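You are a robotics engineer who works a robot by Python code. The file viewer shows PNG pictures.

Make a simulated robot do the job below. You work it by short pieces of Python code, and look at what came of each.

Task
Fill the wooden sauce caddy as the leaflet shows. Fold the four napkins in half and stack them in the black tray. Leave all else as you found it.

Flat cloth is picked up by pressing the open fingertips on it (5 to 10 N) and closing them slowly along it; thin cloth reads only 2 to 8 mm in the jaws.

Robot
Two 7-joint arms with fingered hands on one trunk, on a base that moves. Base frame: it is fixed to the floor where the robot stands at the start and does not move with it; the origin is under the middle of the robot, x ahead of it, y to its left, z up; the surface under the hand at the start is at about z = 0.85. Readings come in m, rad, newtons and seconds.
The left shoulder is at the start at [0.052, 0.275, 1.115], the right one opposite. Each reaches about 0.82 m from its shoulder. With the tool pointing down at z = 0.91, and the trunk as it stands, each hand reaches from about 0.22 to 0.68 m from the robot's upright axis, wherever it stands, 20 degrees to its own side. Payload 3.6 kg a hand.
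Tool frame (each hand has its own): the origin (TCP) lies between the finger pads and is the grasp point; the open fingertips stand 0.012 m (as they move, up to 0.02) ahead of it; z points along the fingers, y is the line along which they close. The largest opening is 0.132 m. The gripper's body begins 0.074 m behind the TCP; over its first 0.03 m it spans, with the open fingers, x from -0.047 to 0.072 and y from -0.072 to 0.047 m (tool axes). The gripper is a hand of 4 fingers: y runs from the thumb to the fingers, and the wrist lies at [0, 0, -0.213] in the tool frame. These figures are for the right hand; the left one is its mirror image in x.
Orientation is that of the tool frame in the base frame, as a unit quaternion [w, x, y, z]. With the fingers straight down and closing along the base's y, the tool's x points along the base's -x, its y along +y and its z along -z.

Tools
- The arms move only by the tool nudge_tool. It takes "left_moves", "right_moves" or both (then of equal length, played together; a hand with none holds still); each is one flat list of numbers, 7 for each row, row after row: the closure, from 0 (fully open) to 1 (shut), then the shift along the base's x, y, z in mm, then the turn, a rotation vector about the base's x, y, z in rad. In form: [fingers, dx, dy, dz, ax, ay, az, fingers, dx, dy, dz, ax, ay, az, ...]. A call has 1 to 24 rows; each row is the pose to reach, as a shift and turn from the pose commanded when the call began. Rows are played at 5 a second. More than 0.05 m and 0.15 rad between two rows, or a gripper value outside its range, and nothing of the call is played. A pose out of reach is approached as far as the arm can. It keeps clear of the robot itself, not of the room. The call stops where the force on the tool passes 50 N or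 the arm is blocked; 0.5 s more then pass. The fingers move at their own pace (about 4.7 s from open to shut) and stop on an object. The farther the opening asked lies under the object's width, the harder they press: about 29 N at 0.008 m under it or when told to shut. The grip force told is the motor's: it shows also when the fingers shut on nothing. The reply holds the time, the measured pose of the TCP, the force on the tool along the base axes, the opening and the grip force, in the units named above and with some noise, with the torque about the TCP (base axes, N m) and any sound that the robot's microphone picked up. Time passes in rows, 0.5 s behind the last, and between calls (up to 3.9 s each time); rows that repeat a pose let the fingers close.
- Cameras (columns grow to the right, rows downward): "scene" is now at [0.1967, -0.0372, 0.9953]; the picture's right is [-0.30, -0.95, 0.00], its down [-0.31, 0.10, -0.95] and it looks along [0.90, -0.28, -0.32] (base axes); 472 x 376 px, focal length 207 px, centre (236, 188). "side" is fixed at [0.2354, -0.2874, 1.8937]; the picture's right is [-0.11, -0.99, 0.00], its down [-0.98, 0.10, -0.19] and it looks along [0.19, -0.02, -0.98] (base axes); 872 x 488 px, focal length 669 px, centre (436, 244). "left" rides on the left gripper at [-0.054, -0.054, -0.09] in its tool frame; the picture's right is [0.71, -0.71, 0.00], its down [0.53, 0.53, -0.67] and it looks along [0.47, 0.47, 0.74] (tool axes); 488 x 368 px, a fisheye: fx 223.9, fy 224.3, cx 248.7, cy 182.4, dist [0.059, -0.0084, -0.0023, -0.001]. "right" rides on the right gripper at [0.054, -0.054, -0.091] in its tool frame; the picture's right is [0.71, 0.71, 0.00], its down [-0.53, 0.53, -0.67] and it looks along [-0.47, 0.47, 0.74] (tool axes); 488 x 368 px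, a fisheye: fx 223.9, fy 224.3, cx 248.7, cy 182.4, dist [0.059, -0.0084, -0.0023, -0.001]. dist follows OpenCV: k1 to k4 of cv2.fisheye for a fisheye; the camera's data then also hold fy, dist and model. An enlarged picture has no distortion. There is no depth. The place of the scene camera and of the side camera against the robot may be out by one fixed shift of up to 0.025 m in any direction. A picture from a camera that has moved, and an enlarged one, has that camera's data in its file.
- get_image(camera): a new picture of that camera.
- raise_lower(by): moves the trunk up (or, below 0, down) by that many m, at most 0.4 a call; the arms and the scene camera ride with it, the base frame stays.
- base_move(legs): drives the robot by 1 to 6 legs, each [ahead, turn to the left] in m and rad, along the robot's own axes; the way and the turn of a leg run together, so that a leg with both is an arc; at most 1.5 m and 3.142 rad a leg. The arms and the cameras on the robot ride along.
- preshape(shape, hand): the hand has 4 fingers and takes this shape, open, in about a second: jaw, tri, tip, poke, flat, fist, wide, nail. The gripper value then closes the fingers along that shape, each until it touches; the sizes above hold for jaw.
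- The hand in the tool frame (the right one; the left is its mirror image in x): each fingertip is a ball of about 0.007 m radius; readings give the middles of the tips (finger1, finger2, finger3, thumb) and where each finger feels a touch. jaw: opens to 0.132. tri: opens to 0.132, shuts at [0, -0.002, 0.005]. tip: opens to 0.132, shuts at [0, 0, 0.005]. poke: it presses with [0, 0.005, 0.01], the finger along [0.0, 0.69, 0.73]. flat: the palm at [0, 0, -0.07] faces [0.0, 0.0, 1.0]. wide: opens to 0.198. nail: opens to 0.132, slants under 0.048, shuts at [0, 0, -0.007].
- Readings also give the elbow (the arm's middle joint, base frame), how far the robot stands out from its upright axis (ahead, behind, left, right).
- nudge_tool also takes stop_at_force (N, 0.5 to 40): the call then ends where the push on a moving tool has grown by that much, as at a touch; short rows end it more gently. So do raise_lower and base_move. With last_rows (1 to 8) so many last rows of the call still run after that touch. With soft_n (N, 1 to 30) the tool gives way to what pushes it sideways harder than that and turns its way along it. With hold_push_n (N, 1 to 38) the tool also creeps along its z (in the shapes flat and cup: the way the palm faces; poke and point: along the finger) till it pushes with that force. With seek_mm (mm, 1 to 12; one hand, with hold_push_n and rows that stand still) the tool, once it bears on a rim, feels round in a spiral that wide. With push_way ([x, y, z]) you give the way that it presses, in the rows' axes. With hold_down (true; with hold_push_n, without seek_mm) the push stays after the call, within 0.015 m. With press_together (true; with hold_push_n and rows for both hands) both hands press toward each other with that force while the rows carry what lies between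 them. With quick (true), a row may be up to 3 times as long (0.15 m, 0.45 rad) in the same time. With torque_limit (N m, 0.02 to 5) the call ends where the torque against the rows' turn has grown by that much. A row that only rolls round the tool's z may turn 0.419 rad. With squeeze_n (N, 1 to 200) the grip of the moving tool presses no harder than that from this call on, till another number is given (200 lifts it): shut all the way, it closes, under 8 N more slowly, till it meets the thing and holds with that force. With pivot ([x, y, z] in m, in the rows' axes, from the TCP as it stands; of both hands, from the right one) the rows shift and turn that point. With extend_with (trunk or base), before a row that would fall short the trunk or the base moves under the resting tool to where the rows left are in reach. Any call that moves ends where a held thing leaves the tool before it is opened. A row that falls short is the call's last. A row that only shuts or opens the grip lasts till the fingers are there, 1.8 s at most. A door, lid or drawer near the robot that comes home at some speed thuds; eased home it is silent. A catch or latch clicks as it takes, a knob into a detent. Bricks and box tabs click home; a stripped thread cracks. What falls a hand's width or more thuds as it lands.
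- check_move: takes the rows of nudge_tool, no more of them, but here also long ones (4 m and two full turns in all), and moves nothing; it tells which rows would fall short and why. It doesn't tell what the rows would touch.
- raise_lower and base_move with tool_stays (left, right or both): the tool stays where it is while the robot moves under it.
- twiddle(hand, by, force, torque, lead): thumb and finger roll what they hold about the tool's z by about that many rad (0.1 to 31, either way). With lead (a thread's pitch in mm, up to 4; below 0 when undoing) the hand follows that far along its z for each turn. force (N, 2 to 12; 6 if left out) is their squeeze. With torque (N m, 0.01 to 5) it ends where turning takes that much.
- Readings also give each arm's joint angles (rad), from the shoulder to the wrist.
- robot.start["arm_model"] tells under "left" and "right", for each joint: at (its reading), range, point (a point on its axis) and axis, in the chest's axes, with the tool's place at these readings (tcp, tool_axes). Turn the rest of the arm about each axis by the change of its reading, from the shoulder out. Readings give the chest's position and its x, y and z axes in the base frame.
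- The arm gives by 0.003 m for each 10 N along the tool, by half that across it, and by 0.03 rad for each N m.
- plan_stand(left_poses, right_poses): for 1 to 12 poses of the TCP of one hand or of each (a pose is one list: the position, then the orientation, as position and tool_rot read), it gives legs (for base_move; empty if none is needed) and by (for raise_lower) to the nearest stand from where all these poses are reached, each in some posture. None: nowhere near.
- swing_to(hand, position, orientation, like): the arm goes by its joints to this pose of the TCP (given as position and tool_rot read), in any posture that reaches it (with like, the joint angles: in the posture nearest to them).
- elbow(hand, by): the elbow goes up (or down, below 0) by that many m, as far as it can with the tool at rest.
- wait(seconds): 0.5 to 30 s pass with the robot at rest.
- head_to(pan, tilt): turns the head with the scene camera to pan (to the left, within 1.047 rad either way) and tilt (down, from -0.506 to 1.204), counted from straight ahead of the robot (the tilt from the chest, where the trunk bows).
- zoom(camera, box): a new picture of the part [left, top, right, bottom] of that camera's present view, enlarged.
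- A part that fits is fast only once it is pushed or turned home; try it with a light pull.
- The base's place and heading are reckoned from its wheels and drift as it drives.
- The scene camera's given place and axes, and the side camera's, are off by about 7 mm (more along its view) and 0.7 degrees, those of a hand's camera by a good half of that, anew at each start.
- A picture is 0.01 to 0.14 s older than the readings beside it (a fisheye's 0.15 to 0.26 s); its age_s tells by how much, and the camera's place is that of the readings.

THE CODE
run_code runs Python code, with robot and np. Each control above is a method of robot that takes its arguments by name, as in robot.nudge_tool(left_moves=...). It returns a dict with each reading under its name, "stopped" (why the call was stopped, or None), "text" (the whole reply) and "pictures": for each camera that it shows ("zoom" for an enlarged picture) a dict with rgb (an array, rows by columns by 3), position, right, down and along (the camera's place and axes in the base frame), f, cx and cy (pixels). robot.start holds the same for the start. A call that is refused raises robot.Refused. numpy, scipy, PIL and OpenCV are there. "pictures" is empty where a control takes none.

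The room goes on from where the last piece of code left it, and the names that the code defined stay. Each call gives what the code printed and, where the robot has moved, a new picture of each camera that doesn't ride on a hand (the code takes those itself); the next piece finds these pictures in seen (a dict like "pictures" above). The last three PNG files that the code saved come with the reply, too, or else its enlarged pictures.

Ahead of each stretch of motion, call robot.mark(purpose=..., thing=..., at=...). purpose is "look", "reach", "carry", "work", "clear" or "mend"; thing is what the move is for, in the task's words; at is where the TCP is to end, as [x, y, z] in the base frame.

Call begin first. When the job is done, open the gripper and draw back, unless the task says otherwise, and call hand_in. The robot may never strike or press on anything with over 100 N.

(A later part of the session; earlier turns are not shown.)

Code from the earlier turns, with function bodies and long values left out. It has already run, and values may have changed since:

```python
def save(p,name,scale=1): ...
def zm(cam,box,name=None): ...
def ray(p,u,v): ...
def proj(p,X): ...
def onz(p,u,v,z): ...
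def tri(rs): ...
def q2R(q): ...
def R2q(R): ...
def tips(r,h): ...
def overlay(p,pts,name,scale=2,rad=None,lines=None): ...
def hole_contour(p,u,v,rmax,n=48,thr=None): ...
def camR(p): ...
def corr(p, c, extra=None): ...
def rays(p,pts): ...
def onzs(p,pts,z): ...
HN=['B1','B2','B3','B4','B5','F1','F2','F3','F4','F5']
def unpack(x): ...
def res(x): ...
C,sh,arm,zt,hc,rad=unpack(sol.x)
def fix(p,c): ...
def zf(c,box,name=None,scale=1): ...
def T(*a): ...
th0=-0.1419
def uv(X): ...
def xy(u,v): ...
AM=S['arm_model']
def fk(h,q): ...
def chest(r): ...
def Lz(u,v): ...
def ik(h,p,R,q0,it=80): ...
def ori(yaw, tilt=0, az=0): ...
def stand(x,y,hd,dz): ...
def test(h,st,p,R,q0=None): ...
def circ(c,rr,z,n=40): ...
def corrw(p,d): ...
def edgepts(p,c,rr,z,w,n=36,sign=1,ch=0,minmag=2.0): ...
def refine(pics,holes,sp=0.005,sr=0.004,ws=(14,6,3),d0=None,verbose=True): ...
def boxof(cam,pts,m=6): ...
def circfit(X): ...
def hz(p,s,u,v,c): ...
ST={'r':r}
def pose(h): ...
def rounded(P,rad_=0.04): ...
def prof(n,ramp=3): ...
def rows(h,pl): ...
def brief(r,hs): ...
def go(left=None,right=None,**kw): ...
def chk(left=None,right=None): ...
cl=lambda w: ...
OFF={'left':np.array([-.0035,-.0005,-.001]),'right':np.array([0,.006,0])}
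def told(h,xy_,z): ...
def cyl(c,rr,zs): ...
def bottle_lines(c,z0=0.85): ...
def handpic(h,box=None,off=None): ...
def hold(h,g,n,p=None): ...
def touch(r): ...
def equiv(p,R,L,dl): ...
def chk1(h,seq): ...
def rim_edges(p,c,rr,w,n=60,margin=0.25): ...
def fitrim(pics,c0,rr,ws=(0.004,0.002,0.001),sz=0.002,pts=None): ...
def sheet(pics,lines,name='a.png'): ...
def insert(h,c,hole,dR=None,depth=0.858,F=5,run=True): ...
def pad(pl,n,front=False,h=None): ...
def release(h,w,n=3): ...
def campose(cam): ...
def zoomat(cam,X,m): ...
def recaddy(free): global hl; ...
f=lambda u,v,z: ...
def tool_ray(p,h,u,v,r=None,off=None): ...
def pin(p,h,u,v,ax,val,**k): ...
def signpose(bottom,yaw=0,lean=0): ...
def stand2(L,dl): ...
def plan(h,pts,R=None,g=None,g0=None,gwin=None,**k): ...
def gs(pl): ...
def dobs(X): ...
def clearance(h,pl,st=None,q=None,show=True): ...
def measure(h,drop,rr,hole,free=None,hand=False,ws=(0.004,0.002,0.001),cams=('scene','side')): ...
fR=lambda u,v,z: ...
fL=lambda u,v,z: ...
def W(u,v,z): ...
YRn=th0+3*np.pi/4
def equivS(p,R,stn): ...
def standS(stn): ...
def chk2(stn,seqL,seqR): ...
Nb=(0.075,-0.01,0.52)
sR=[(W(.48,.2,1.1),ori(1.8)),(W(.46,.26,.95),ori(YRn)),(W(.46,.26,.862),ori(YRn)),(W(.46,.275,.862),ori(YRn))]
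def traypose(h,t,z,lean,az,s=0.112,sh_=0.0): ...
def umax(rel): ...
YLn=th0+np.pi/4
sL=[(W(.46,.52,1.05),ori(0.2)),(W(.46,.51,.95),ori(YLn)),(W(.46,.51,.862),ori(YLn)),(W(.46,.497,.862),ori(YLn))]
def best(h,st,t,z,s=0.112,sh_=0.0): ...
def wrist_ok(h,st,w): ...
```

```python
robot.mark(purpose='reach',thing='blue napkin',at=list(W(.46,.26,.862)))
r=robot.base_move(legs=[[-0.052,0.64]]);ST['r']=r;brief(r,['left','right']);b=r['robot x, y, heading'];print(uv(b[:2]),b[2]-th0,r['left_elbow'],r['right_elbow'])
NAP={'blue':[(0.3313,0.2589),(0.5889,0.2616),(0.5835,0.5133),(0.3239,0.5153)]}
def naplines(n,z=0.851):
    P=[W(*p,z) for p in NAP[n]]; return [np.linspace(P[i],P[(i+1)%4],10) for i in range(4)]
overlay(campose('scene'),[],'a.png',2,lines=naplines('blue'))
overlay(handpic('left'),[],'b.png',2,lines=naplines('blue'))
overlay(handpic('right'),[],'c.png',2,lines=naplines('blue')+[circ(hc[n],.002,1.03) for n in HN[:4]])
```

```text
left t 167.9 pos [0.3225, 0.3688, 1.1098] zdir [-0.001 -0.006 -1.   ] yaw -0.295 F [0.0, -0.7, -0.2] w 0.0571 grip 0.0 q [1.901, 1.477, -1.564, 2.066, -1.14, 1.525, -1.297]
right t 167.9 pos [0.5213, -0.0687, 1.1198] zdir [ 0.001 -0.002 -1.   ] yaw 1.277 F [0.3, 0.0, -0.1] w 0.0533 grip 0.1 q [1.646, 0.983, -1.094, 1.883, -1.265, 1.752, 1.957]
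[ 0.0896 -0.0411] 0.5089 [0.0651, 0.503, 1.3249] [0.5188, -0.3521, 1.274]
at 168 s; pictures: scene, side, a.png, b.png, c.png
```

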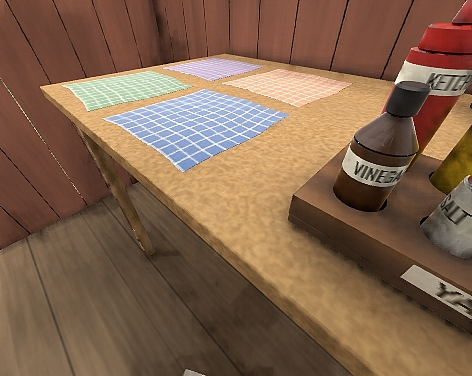

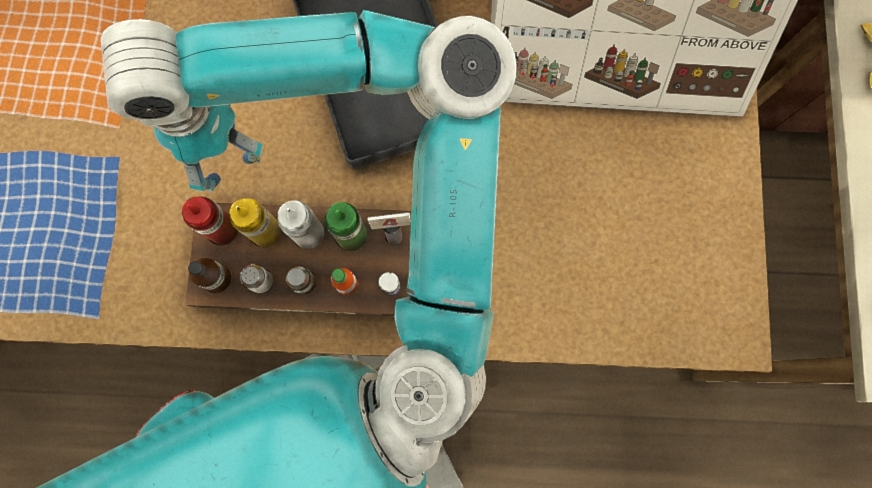

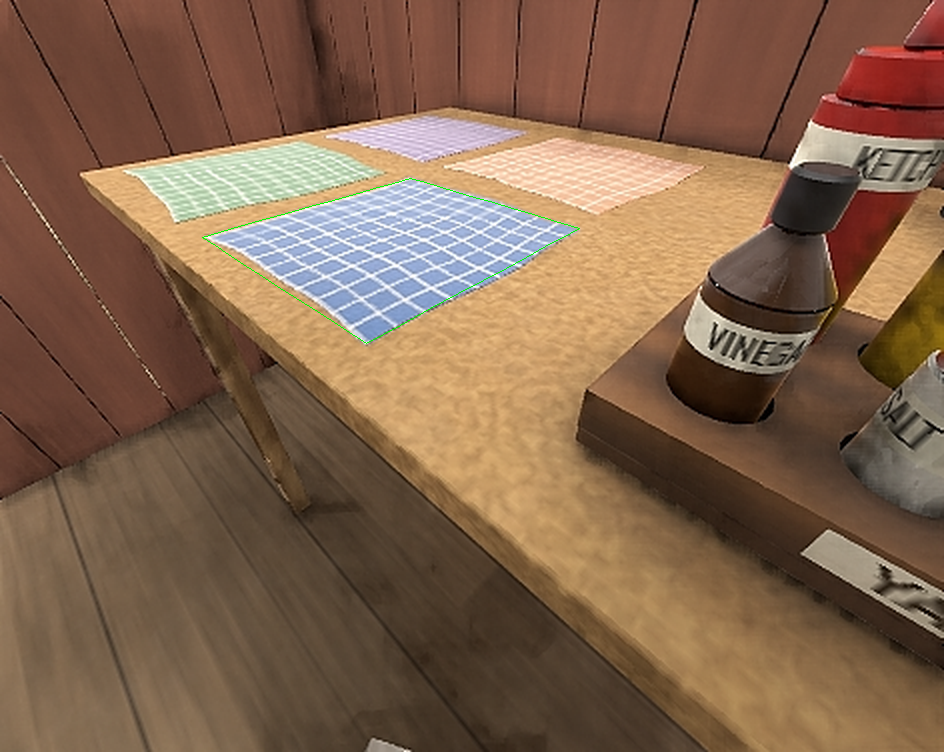

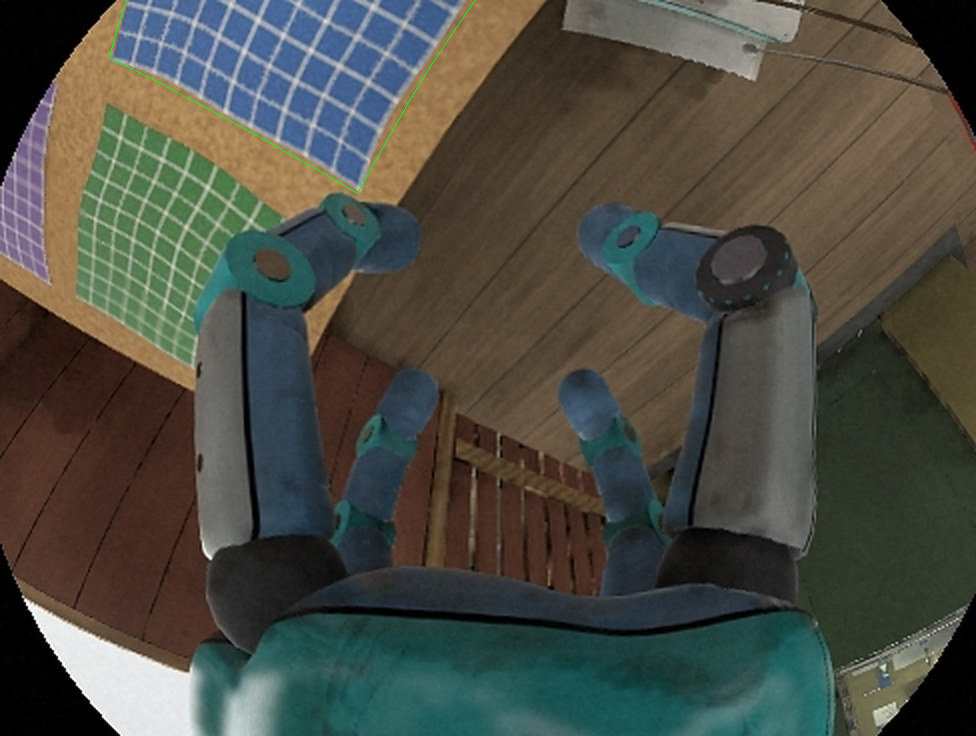

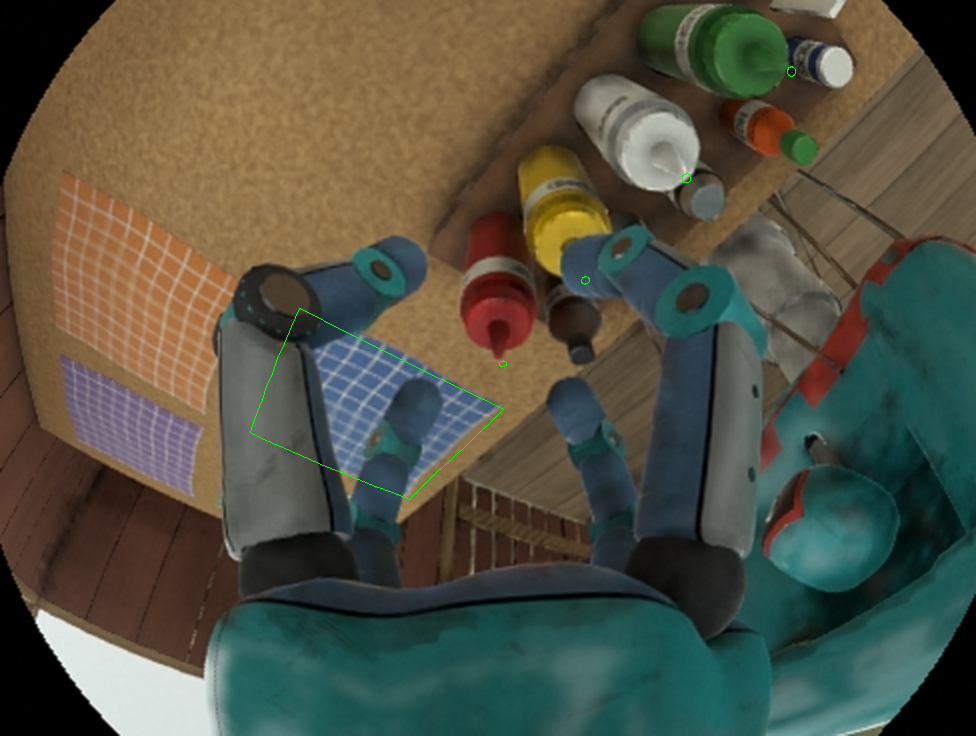

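```python
OFF['left']=np.array([-.002,-.003,0]); OFF['right']=np.array([-.004,.0,0])
tL=W(.454,.511,.925)-OFF['left']; tR=W(.460,.259,.925)-OFF['right']
pR0,_=pose('right')
pr=plan('right',[W(.475,.245,1.11),tR],ori(YRn),cl(0.05),rad_=0.09,step=0.04,rwin=(0,0.8))
pl=plan('left',[tL+[-0.02,-0.01,0.10],tL],ori(YLn),cl(0.05),rad_=0.07,n=len(pr),rwin=(0,0.85))
print(len(pr),gs(pl),gs(pr)); ok=chk(pl,pr)
q,m=clearance('right',pr+[(0,tR-[0,0,0.063],ori(YRn))],show=True)
```

```text
13 [0.62, 0.62, 0.62, 0.62, 0.62, 0.62, 0.62, 0.62, 0.62, 0.62, 0.62, 0.62, 0.62] [0.62, 0.62, 0.62, 0.62, 0.62, 0.62, 0.62, 0.62, 0.62, 0.62, 0.62, 0.62, 0.62]
every row is in reach
[ 0.521 -0.058  1.119] [0.124 0.075 0.187 0.218] 0.0 [ 1.65  0.95 -1.1   1.86 -1.28  1.75  1.93] [ 0.52 -0.34  1.27]
[ 0.519 -0.036  1.118] [0.124 0.077 0.188 0.214] 0.0 [ 1.67  0.88 -1.11  1.8  -1.29  1.75  1.88] [ 0.52 -0.32  1.27]
[ 0.517 -0.003  1.117] [0.119 0.071 0.184 0.207] 0.0001 [ 1.69  0.77 -1.12  1.71 -1.32  1.75  1.8 ] [ 0.52 -0.29  1.27]
[0.514 0.036 1.116] [0.12  0.073 0.182 0.198] 0.0001 [ 1.72  0.65 -1.14  1.59 -1.35  1.75  1.68] [ 0.52 -0.25  1.27]
[0.512 0.074 1.114] [0.128 0.083 0.181 0.19 ] 0.0001 [ 1.75  0.53 -1.15  1.45 -1.37  1.75  1.55] [ 0.51 -0.21  1.27]
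[0.509 0.112 1.11 ] [0.141 0.102 0.188 0.186] 0.0002 [ 1.78  0.41 -1.16  1.29 -1.4   1.75  1.4 ] [ 0.5  -0.17  1.27]
[0.506 0.147 1.095] [0.15  0.122 0.193 0.174] 0.0 [ 1.8   0.29 -1.18  1.13 -1.43  1.72  1.24] [ 0.48 -0.14  1.26]
[0.503 0.171 1.066] [0.149 0.128 0.191 0.158] 0.0002 [ 1.78  0.2  -1.21  1.03 -1.47  1.68  1.1 ] [ 0.47 -0.11  1.24]
[0.501 0.182 1.029] [0.139 0.125 0.185 0.138] 0.0002 [ 1.73  0.14 -1.24  0.99 -1.51  1.63  0.98] [ 0.47 -0.11  1.22]
[0.499 0.186 0.991] [0.124 0.119 0.172 0.117] 0.0001 [ 1.67  0.12 -1.28  0.99 -1.54  1.57  0.92] [ 0.47 -0.1   1.2 ]
[0.498 0.189 0.958] [0.117 0.119 0.161 0.093] 0.0001 [ 1.63  0.08 -1.31  0.97 -1.57  1.52  0.91] [ 0.46 -0.1   1.18]
[0.497 0.19  0.936] [0.115 0.121 0.158 0.077] 0.0001 [ 1.6   0.06 -1.33  0.94 -1.59  1.49  0.9 ] [ 0.46 -0.1   1.17]
[0.496 0.191 0.925] [0.116 0.122 0.157 0.07 ] 0.0002 [ 1.58  0.05 -1.34  0.93 -1.6   1.47  0.9 ] [ 0.46 -0.09  1.17]
[0.496 0.191 0.862] [0.116 0.122 0.155 0.025] 0.0001 [ 1.49 -0.02 -1.4   0.83 -1.65  1.38  0.85] [ 0.45 -0.09  1.13]
at 168 s; pictures: scene, side
```

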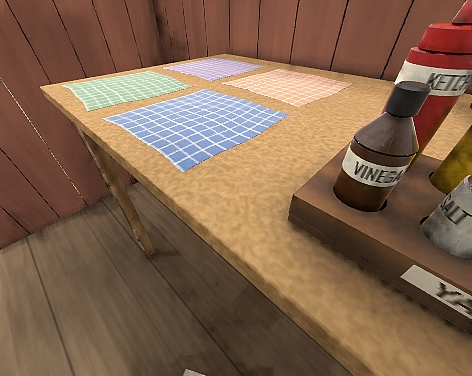

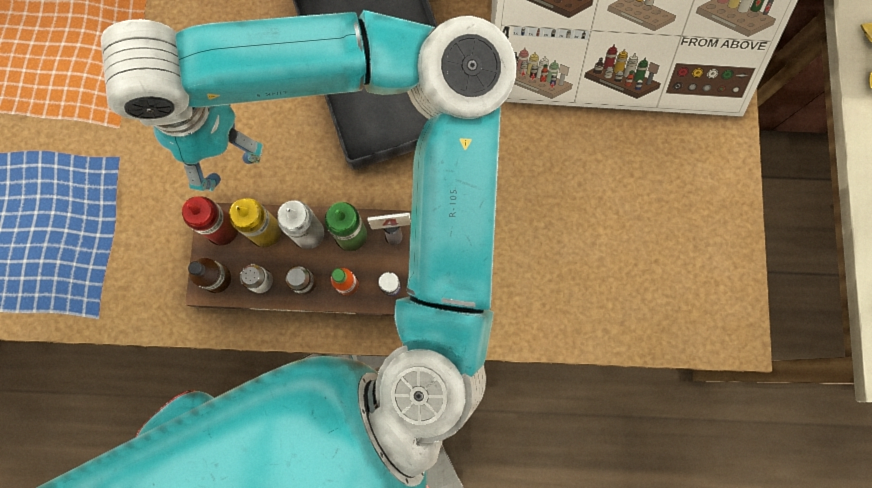

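```python
ev=W(0,1,0)
for dv in (0,0.016,0.03):
    t=robot.check_move(left_moves=rows('left',[pl[-1],(0,tL-[0,0,.065]-ev*dv,ori(YLn))]),right_moves=rows('right',[pr[-1],(0,tR-[0,0,.065]+ev*dv,ori(YRn))]))['text']
    print(dv,[l for l in t.split('\n') if 'fingertips at' not in l])
```

```text
0 ['every row is in reach']
0.016 ["right hand would fall short: row 2 (row 2: the arm would meet the robot's body; short by 0.01 m and 0.0 rad; the last pose is in reach with the trunk moved by -0.05 m; with extend_with the robot looks for a place from which the rows are in reach)"]
0.03 ["right hand would fall short: row 2 (row 2: the arm would meet the robot's body; short by 0.033 m and 0.0 rad; no clear posture reaches the last pose from here; it does with the base 0.1 m ahead and 0.0 to the left; it does with the tool turned by [0.157, -0.209, 0.0] rad about the base axes; with extend_with the robot looks for a place from which the rows are in reach)"]
at 168 s; pictures: scene, side
```

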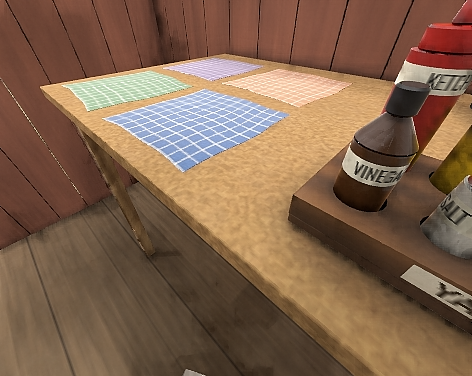

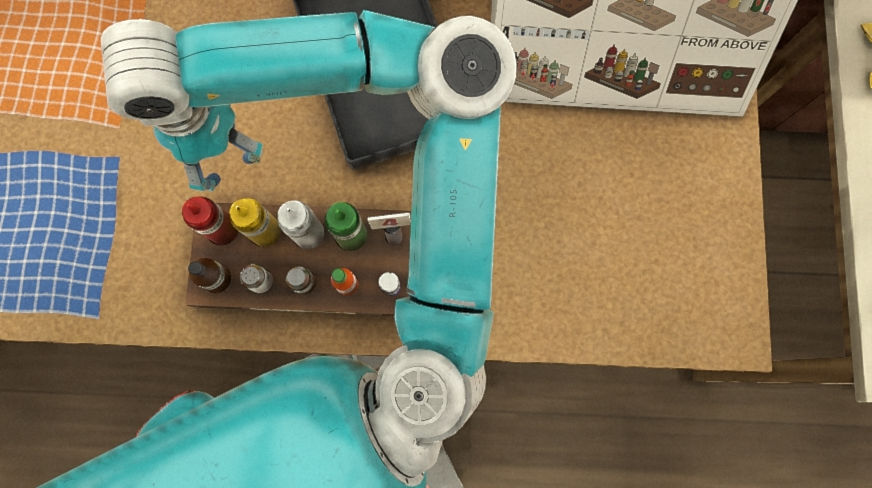

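```python
stn=(0.083,-0.049,0.615)
print(chk2(stn,[(tL,ori(YLn)),(tL-[0,0,.065],ori(YLn))],[(tR,ori(YRn)),(tR-[0,0,.065]+ev*0.022,ori(YRn))]))
robot.mark(purpose='reach',thing='blue napkin',at=list(tR-[0,0,.063]))
r=robot.base_move(legs=[[-0.008,0.11]]);ST['r']=r;b=r['robot x, y, heading'];print(uv(b[:2]),b[2]-th0,r['stopped'])
pr=plan('right',[W(.475,.245,1.11),tR],ori(YRn),cl(0.05),rad_=0.09,step=0.04,rwin=(0,0.8))
pl=plan('left',[tL+[-0.02,-0.01,0.10],tL],ori(YLn),cl(0.05),rad_=0.07,n=len(pr),rwin=(0,0.85))
q,m=clearance('right',pr+[(0,tR-[0,0,0.063],ori(YRn))],show=False);print(m,q)
if chk(pl,pr):
    r=go(pl,pr);print(r['right_elbow'])
    pL=handpic('left',[90,0,410,260]);overlay(pL,[],'b.png',2,lines=naplines('blue'))
    pR=handpic('right',[90,0,410,260]);overlay(pR,[],'c.png',2,lines=naplines('blue'))
```

```text
every row is in reach
[ 0.0818 -0.0471] 0.6189 None
[0.1155 0.0709 0.1554 0.0232] [ 1.4465  0.1344 -1.3925  0.9904 -1.6757  1.387   0.9641]
every row is in reach
left t 172.1 pos [0.5227, 0.4445, 0.9247] zdir [ 0.002  0.001 -1.   ] yaw 0.643 F [-0.4, -0.5, 0.5] w 0.0483 grip 0.1 q [1.553, 0.538, -1.682, 0.648, -1.218, 1.351, -1.033]
right t 172.1 pos [0.495, 0.191, 0.9244] zdir [ 0.  0. -1.] yaw 2.21 F [-0.1, -0.2, 0.1] w 0.0498 grip 0.0 q [1.543, 0.201, -1.342, 1.084, -1.607, 1.477, 1.011]
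left joints allow a turn about the tool's z of: [1.92, -4.189]
right joints allow a turn about the tool's z of: [1.92, -4.014]
[0.488, -0.0981, 1.1671]
at 172 s; pictures: scene, side, b.png, c.png
```

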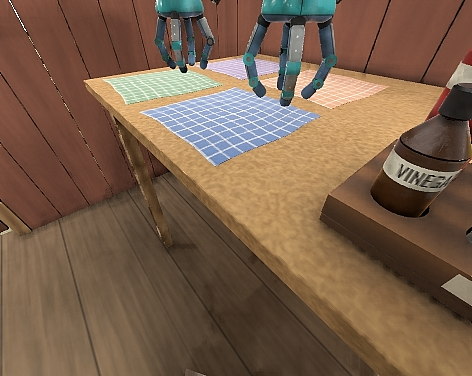

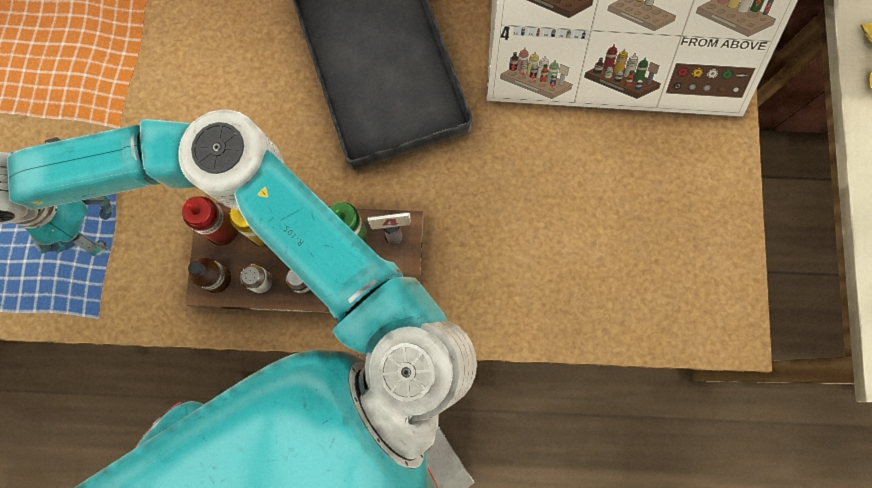

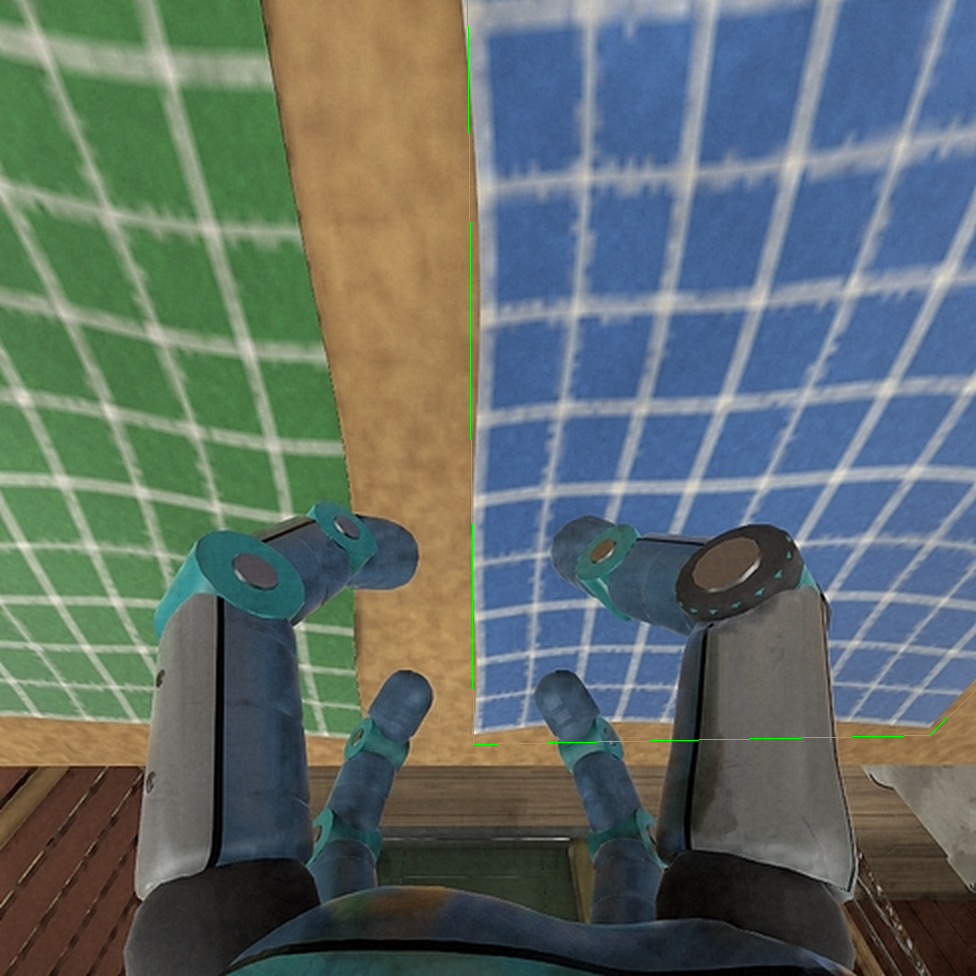

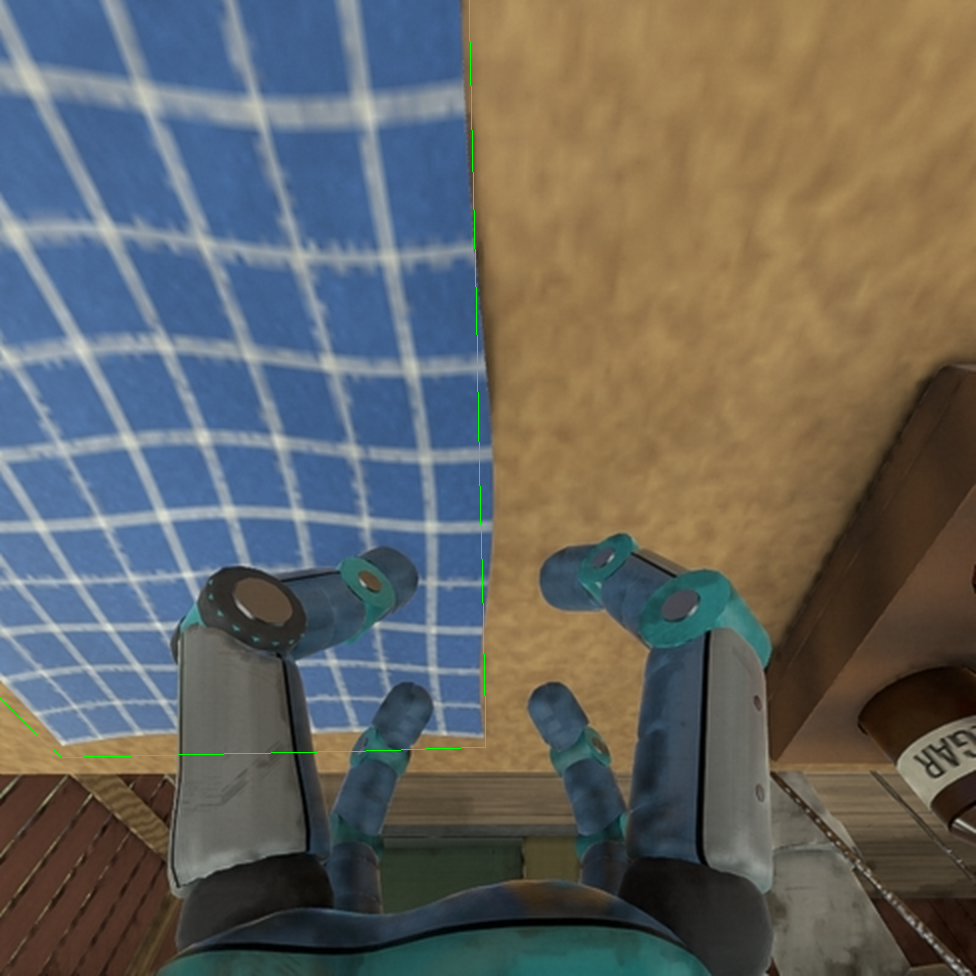

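```python
def Q(p,u,v,z=0.852,s=2): return uv(onz(p,u/s,v/s,z))
print('L',[Q(pL,*a).round(4).tolist() for a in [(475,732),(476,694),(476,655),(476,612),(476,562),(476,497),(478,417),(480,323),(478,190),(466,27)]])
print('R',[Q(pR,*a).round(4).tolist() for a in [(480,737),(481,708),(482,672),(483,632),(486,586),(492,527),(493,455),(485,362),(474,250),(464,100)]])
print('table edge',Q(pL,480,766,.85),Q(pR,480,773,.85))
print(uv(pose('left')[0]+OFF['left']),uv(pose('right')[0]+OFF['right']))
```

```text
L [[0.3362, 0.5143], [0.3656, 0.5135], [0.3913, 0.5133], [0.4154, 0.5131], [0.4391, 0.5129], [0.4647, 0.5127], [0.49, 0.5118], [0.5137, 0.5111], [0.5394, 0.5115], [0.5627, 0.5139]]
R [[0.3425, 0.2622], [0.3667, 0.2614], [0.3926, 0.2606], [0.4173, 0.2599], [0.4414, 0.2585], [0.4671, 0.2561], [0.4927, 0.2559], [0.5189, 0.2585], [0.5433, 0.2613], [0.5679, 0.2631]]
table edge [0.3024 0.5116] [0.3046 0.2627]
[0.453  0.5107] [0.4591 0.2585]
at 172 s; pictures: none, as the robot has not moved
```

```python
def pinch(eL,eR,RL,RR,w0=0.05,inset=0.004,F=7,ztouch=0.8655,nclose=10,squeeze=28,thing='napkin'):
    d=np.r_[xy(*(np.array(eL)-np.array(eR))),0]; d/=np.linalg.norm(d)
    aL=W(*eL,ztouch)-d*inset-OFF['left']; aR=W(*eR,ztouch)+d*inset-OFF['right']
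    pl=plan('left',[aL+[0,0,0.025],aL],RL,cl(w0),n=5,ramp=2,rad_=0.015); pr=plan('right',[aR+[0,0,0.025],aR],RR,cl(w0),n=5,ramp=2,rad_=0.015)
    if not chk(pl,pr): return None
    robot.mark(purpose='reach',thing=thing,at=list(aR))
    r=go(pl,pr)
    if r['stopped']: return r
    aL=pose('left')[0];aR=pose('right')[0]; mv=(w0/2)*0.707
    f=[0,0,0]+list(np.linspace(0,1,nclose+1)[1:])+[1,1]
    pl=[(cl(w0*(1-x)),aL-d*mv*x,RL) for x in f]; pr=[(cl(w0*(1-x)),aR+d*mv*x,RR) for x in f]
    robot.mark(purpose='work',thing=thing,at=list(pr[-1][1]))
    r=go(pl,pr,hold_push_n=F,squeeze_n=squeeze); touch(r); return r
r=pinch((0.463,0.5127),(0.467,0.2561),ori(YLn),ori(YRn),thing='blue napkin')
save(handpic('left',[150,70,350,270]),'b.png',1.5);save(handpic('right',[150,70,350,270]),'c.png',1.5);save(zf('scene',[120,50,350,190]),'a.png',2)
```

```text
every row is in reach
left t 173.7 pos [0.5313, 0.4405, 0.8661] zdir [ 0.001 -0.002 -1.   ] yaw 0.641 F [0.3, -0.5, 0.5] w 0.0506 grip 0.1 q [1.442, 0.326, -1.63, 0.284, -1.253, 1.339, -1.196]
right t 173.7 pos [0.5031, 0.1912, 0.866] zdir [ 0.  0. -1.] yaw 2.217 F [-0.1, 0.0, -0.1] w 0.0498 grip 0.1 q [1.461, 0.143, -1.396, 0.979, -1.656, 1.388, 0.944]
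left joints allow a turn about the tool's z of: [0.0, 0.0]
right joints allow a turn about the tool's z of: [2.094, -3.84]
left t 174.8 pos [0.5297, 0.4398, 0.861] zdir [ 0.001 -0.002 -1.   ] yaw 0.641 F [0.4, -0.1, 4.3] w 0.0507 grip 0.0 q [1.433, 0.325, -1.63, 0.286, -1.257, 1.328, -1.194]
right t 174.8 pos [0.5028, 0.1915, 0.8594] zdir [-0.001  0.003 -1.   ] yaw 2.217 F [-0.2, -0.3, 5.4] w 0.0502 grip 0.0 q [1.45, 0.133, -1.401, 0.962, -1.66, 1.377, 0.935]
left_touch: [-, [0.0005, 0.0312, 0.0128], -, -]
left hand out of reach, approached as far as the arm can: row 3 (row 3: the arm is stretched; short by 0.0 m and 0.0 rad)
right_touch: [[0.0303, 0.0001, 0.0133], [0.0016, 0.0309, 0.0126], -, -]
left joints allow a turn about the tool's z of: [0.175, 0.0]
right joints allow a turn about the tool's z of: [2.094, -3.84]
['left_fingertips: [[-0.0306, 0.0, 0.0047], [0.0007, 0.0314, 0.0046], [0.0316, 0.0006, 0.0051], [-0.0011, -0.0321, 0.005]]', 'left_touch: [-, [0.0005, 0.0312, 0.0128], -, -]', 'right_fingertips: [[0.0311, -0.0002, 0.0051], [-0.0001, 0.0325, 0.0054], [-0.0304, 0.0004, 0.0054], [-0.0001, -0.032, 0.0053]]', 'right_touch: [[0.0303, 0.0001, 0.0133], [0.0016, 0.0309, 0.0126], -, -]']
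at 175 s; pictures: scene, side, b.png, c.png, a.png
```

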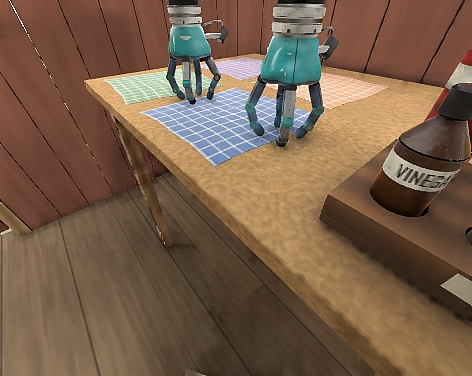

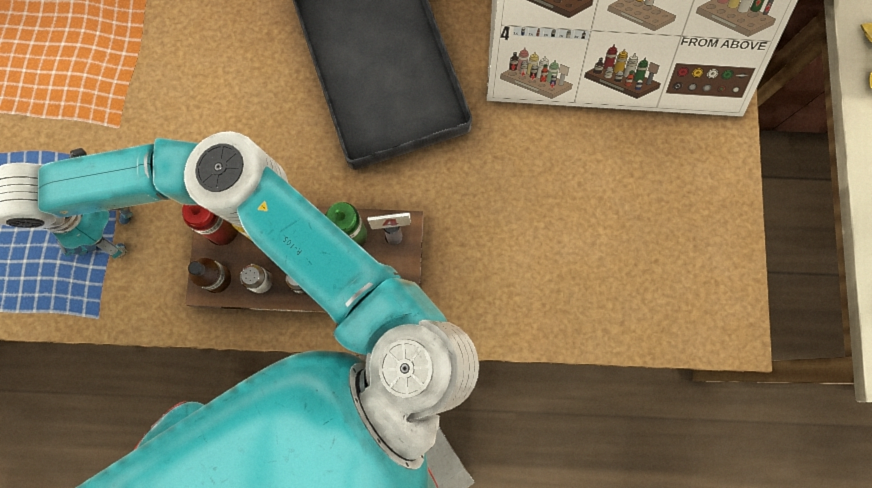

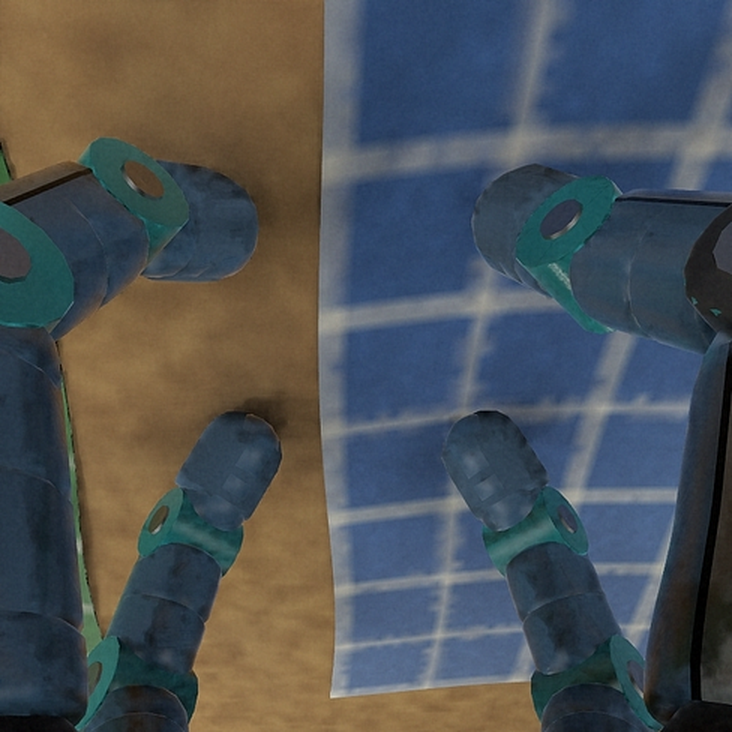

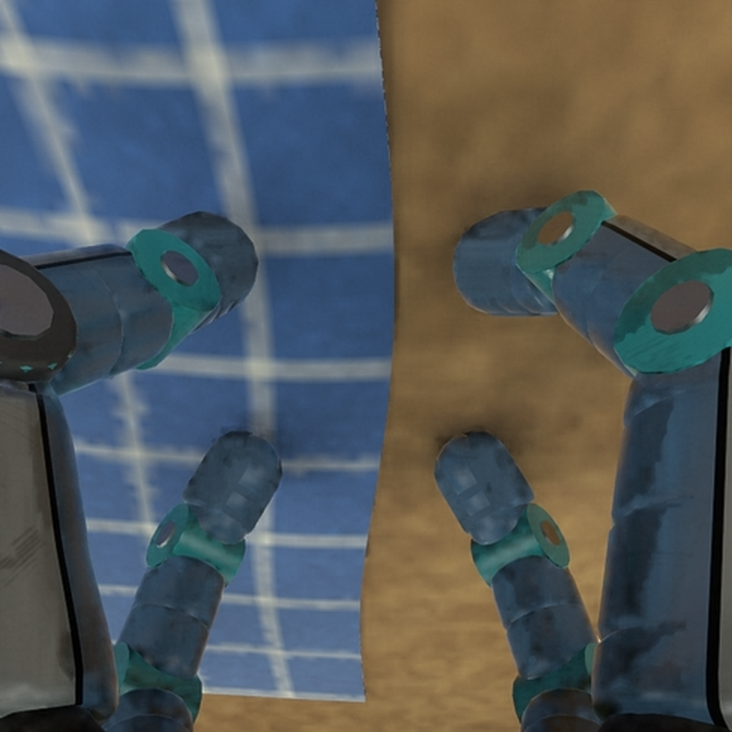

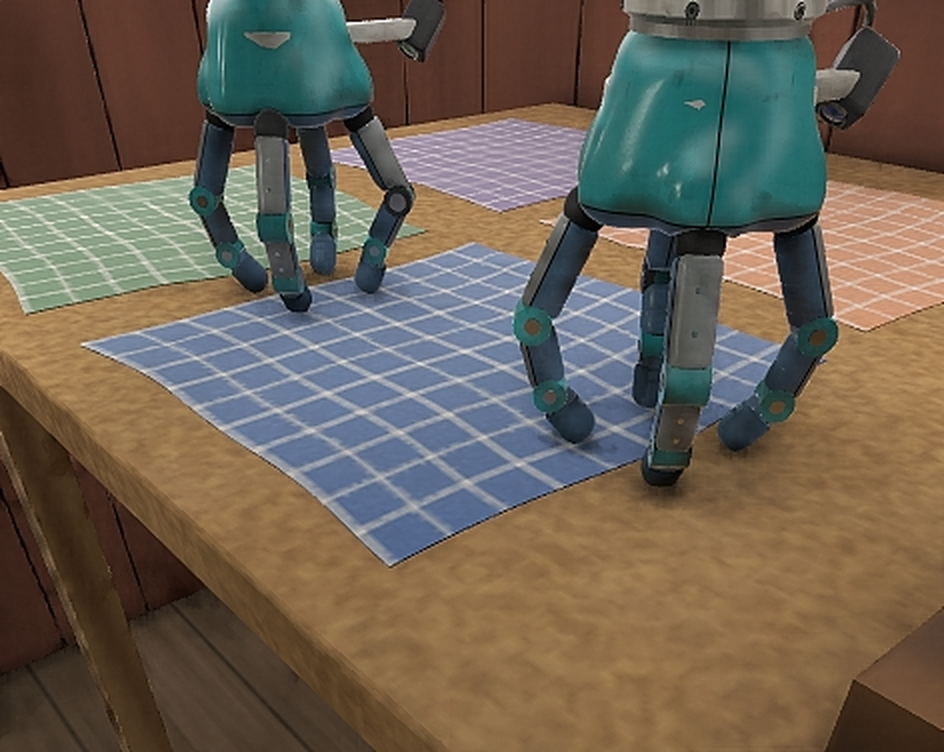

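```python
def close2(d,RL,RR,w0=0.05,F=7,nclose=10,squeeze=28,thing='napkin',pre=2,mv=None):
    aL=pose('left')[0];aR=pose('right')[0]; mv=(w0/2)*0.707 if mv is None else mv
    f=[0]*pre+list(np.linspace(0,1,nclose+1)[1:])+[1,1]
    pl=[(cl(w0*(1-x)),aL-d*mv*x,RL) for x in f]; pr=[(cl(w0*(1-x)),aR+d*mv*x,RR) for x in f]
    if not chk([(g,p-[0,0,.003],R) for g,p,R in pl],[(g,p-[0,0,.003],R) for g,p,R in pr]): return None
    robot.mark(purpose='work',thing=thing,at=list(pr[-1][1]))
    r=go(pl,pr,hold_push_n=F,squeeze_n=squeeze); touch(r); return r
d=np.r_[xy(0.463-0.467,0.5127-0.2561),0]; d/=np.linalg.norm(d)
r=close2(d,ori(YLn,0.025,th0+1.0),ori(YRn),thing='blue napkin')
save(handpic('left',[150,70,350,270]),'b.png',1.5);save(handpic('right',[150,70,350,270]),'c.png',1.5);save(zf('scene',[120,50,350,190]),'a.png',2)
```

```text
every row is in reach
left t 176.3 pos [0.5284, 0.4372, 0.8577] zdir [ 0.009  0.022 -1.   ] yaw 0.646 F [0.4, -0.5, 0.5] w 0.0259 grip 23.0 q [1.438, 0.403, -1.655, 0.473, -1.283, 1.276, -1.079]
right t 176.3 pos [0.5037, 0.1934, 0.8583] zdir [-0.001  0.003 -1.   ] yaw 2.217 F [-1.2, -1.3, 5.8] w 0.0331 grip 0.1 q [1.452, 0.124, -1.401, 0.942, -1.662, 1.375, 0.927]
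STOPPED stopped in row 5 (right hand): the held thing left the tool; the commanded pose is now the measured one
right_touch: [[0.02, 0.0018, 0.0121], [0.0021, 0.02, 0.012], -, -]
left joints allow a turn about the tool's z of: [1.92, -4.014]
right joints allow a turn about the tool's z of: [2.094, -3.84]
stopped in row 5 (right hand): the held thing left the tool; the commanded pose is now the measured one
['left_fingertips: [[-0.0045, 0.0003, -0.0021], [-0.0001, 0.0057, -0.0022], [0.0062, 0.0004, -0.0021], [0.0003, -0.008, -0.0023]]', 'right_fingertips: [[0.0214, 0.0001, 0.0043], [0.0004, 0.021, 0.0042], [-0.0205, -0.0006, 0.0039], [-0.0005, -0.019, 0.0039]]', 'right_touch: [[0.02, 0.0018, 0.0121], [0.0021, 0.02, 0.012], -, -]']
at 177 s; pictures: scene, side, b.png, c.png, a.png
```

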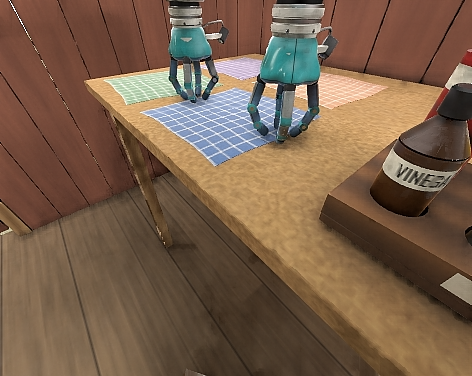

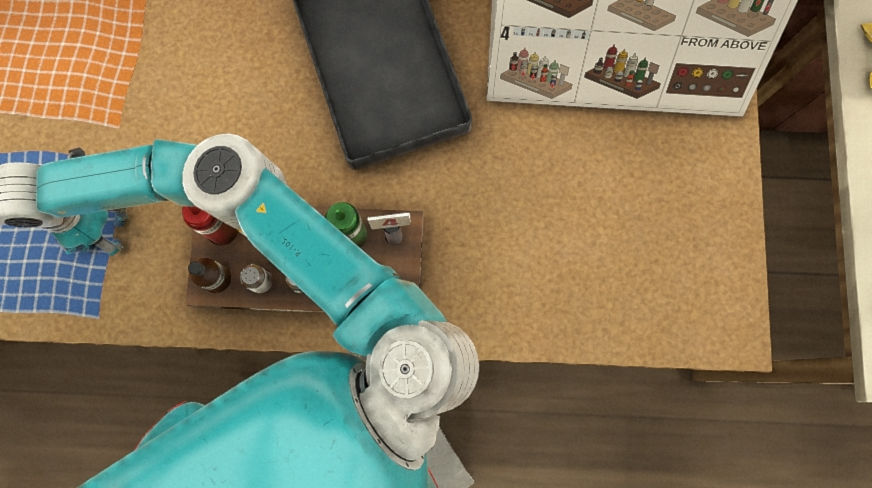

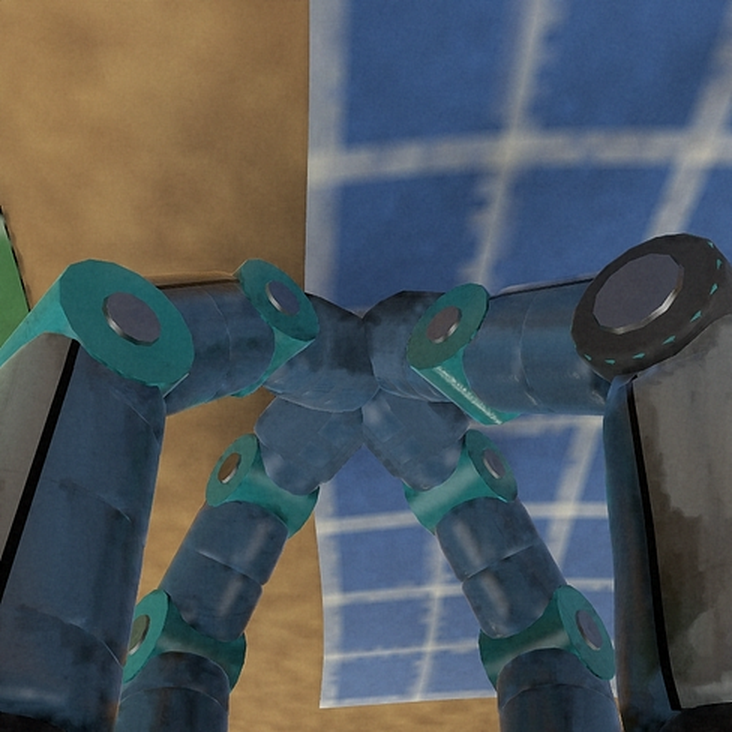

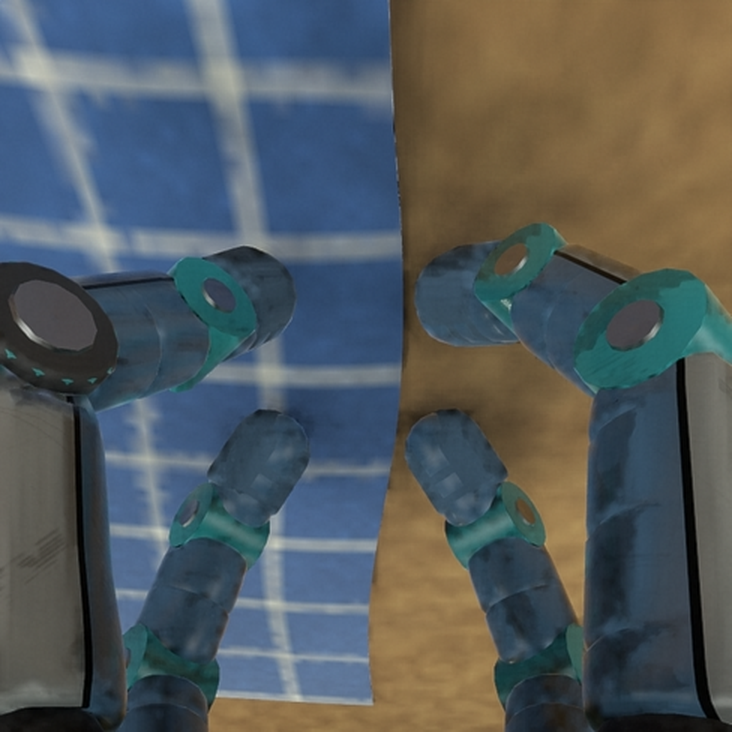

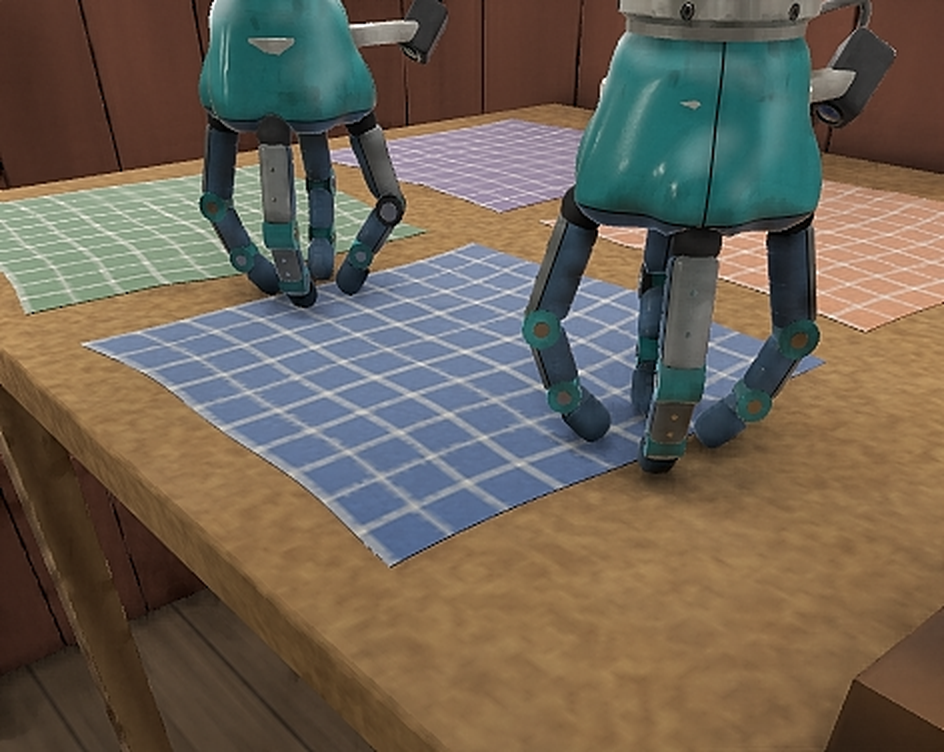

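```python
print(r['text'])
save(handpic('left',[190,110,310,230]),'b.png',1.5);save(handpic('right',[190,110,310,230]),'c.png',1.5);save(zf('scene',[250,110,315,160]),'a.png',2)
```

```text
time: 176.3
left_position: [0.5284, 0.4372, 0.8577]
left_tool_rot: [0.008, -0.317, 0.948, 0.009]
left_force: [0.4, -0.5, 0.5]
left_wrist_torque: [0.09, 0.05, -0.01]
left_gripper_width: 0.0259
left_grasp_force: 23.0
left_shape: jaw
left_fingertips: [[-0.0045, 0.0003, -0.0021], [-0.0001, 0.0057, -0.0022], [0.0062, 0.0004, -0.0021], [0.0003, -0.008, -0.0023]]
left_joint angles: [1.438, 0.403, -1.655, 0.473, -1.283, 1.276, -1.079]
left_elbow: [0.255, 0.36, 1.1439]
right_position: [0.5037, 0.1934, 0.8583]
right_tool_rot: [-0.001, 0.895, -0.446, -0.001]
right_force: [-1.2, -1.3, 5.8]
right_wrist_torque: [0.0, -0.02, 0.0]
right_gripper_width: 0.0331
right_grasp_force: 0.1
right_shape: jaw
right_fingertips: [[0.0214, 0.0001, 0.0043], [0.0004, 0.021, 0.0042], [-0.0205, -0.0006, 0.0039], [-0.0005, -0.019, 0.0039]]
right_touch: [[0.02, 0.0018, 0.0121], [0.0021, 0.02, 0.012], -, -]
right_joint angles: [1.452, 0.124, -1.401, 0.942, -1.662, 1.375, 0.927]
right_elbow: [0.4751, -0.0889, 1.131]
left joints allow a turn about the tool's z of: [1.92, -4.014]
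right joints allow a turn about the tool's z of: [2.094, -3.84]
trunk travel left (down, up): [-0.451, 0.225]
robot x, y, heading: [0.0743, -0.0582, 0.477]
stands out: [0.72, 0.25, 0.36, 0.35]
chest position: [0.0783, -0.0602, 1.1739]
chest axes: [[0.8893, 0.4568, -0.021], [-0.4569, 0.8895, 0.0001], [0.0187, 0.0095, 0.9998]]
head pan, tilt: [0.248, 0.721]
stopped in row 5 (right hand): the held thing left the tool; the commanded pose is now the measured one
at 177 s; pictures: b.png, c.png, a.png
```

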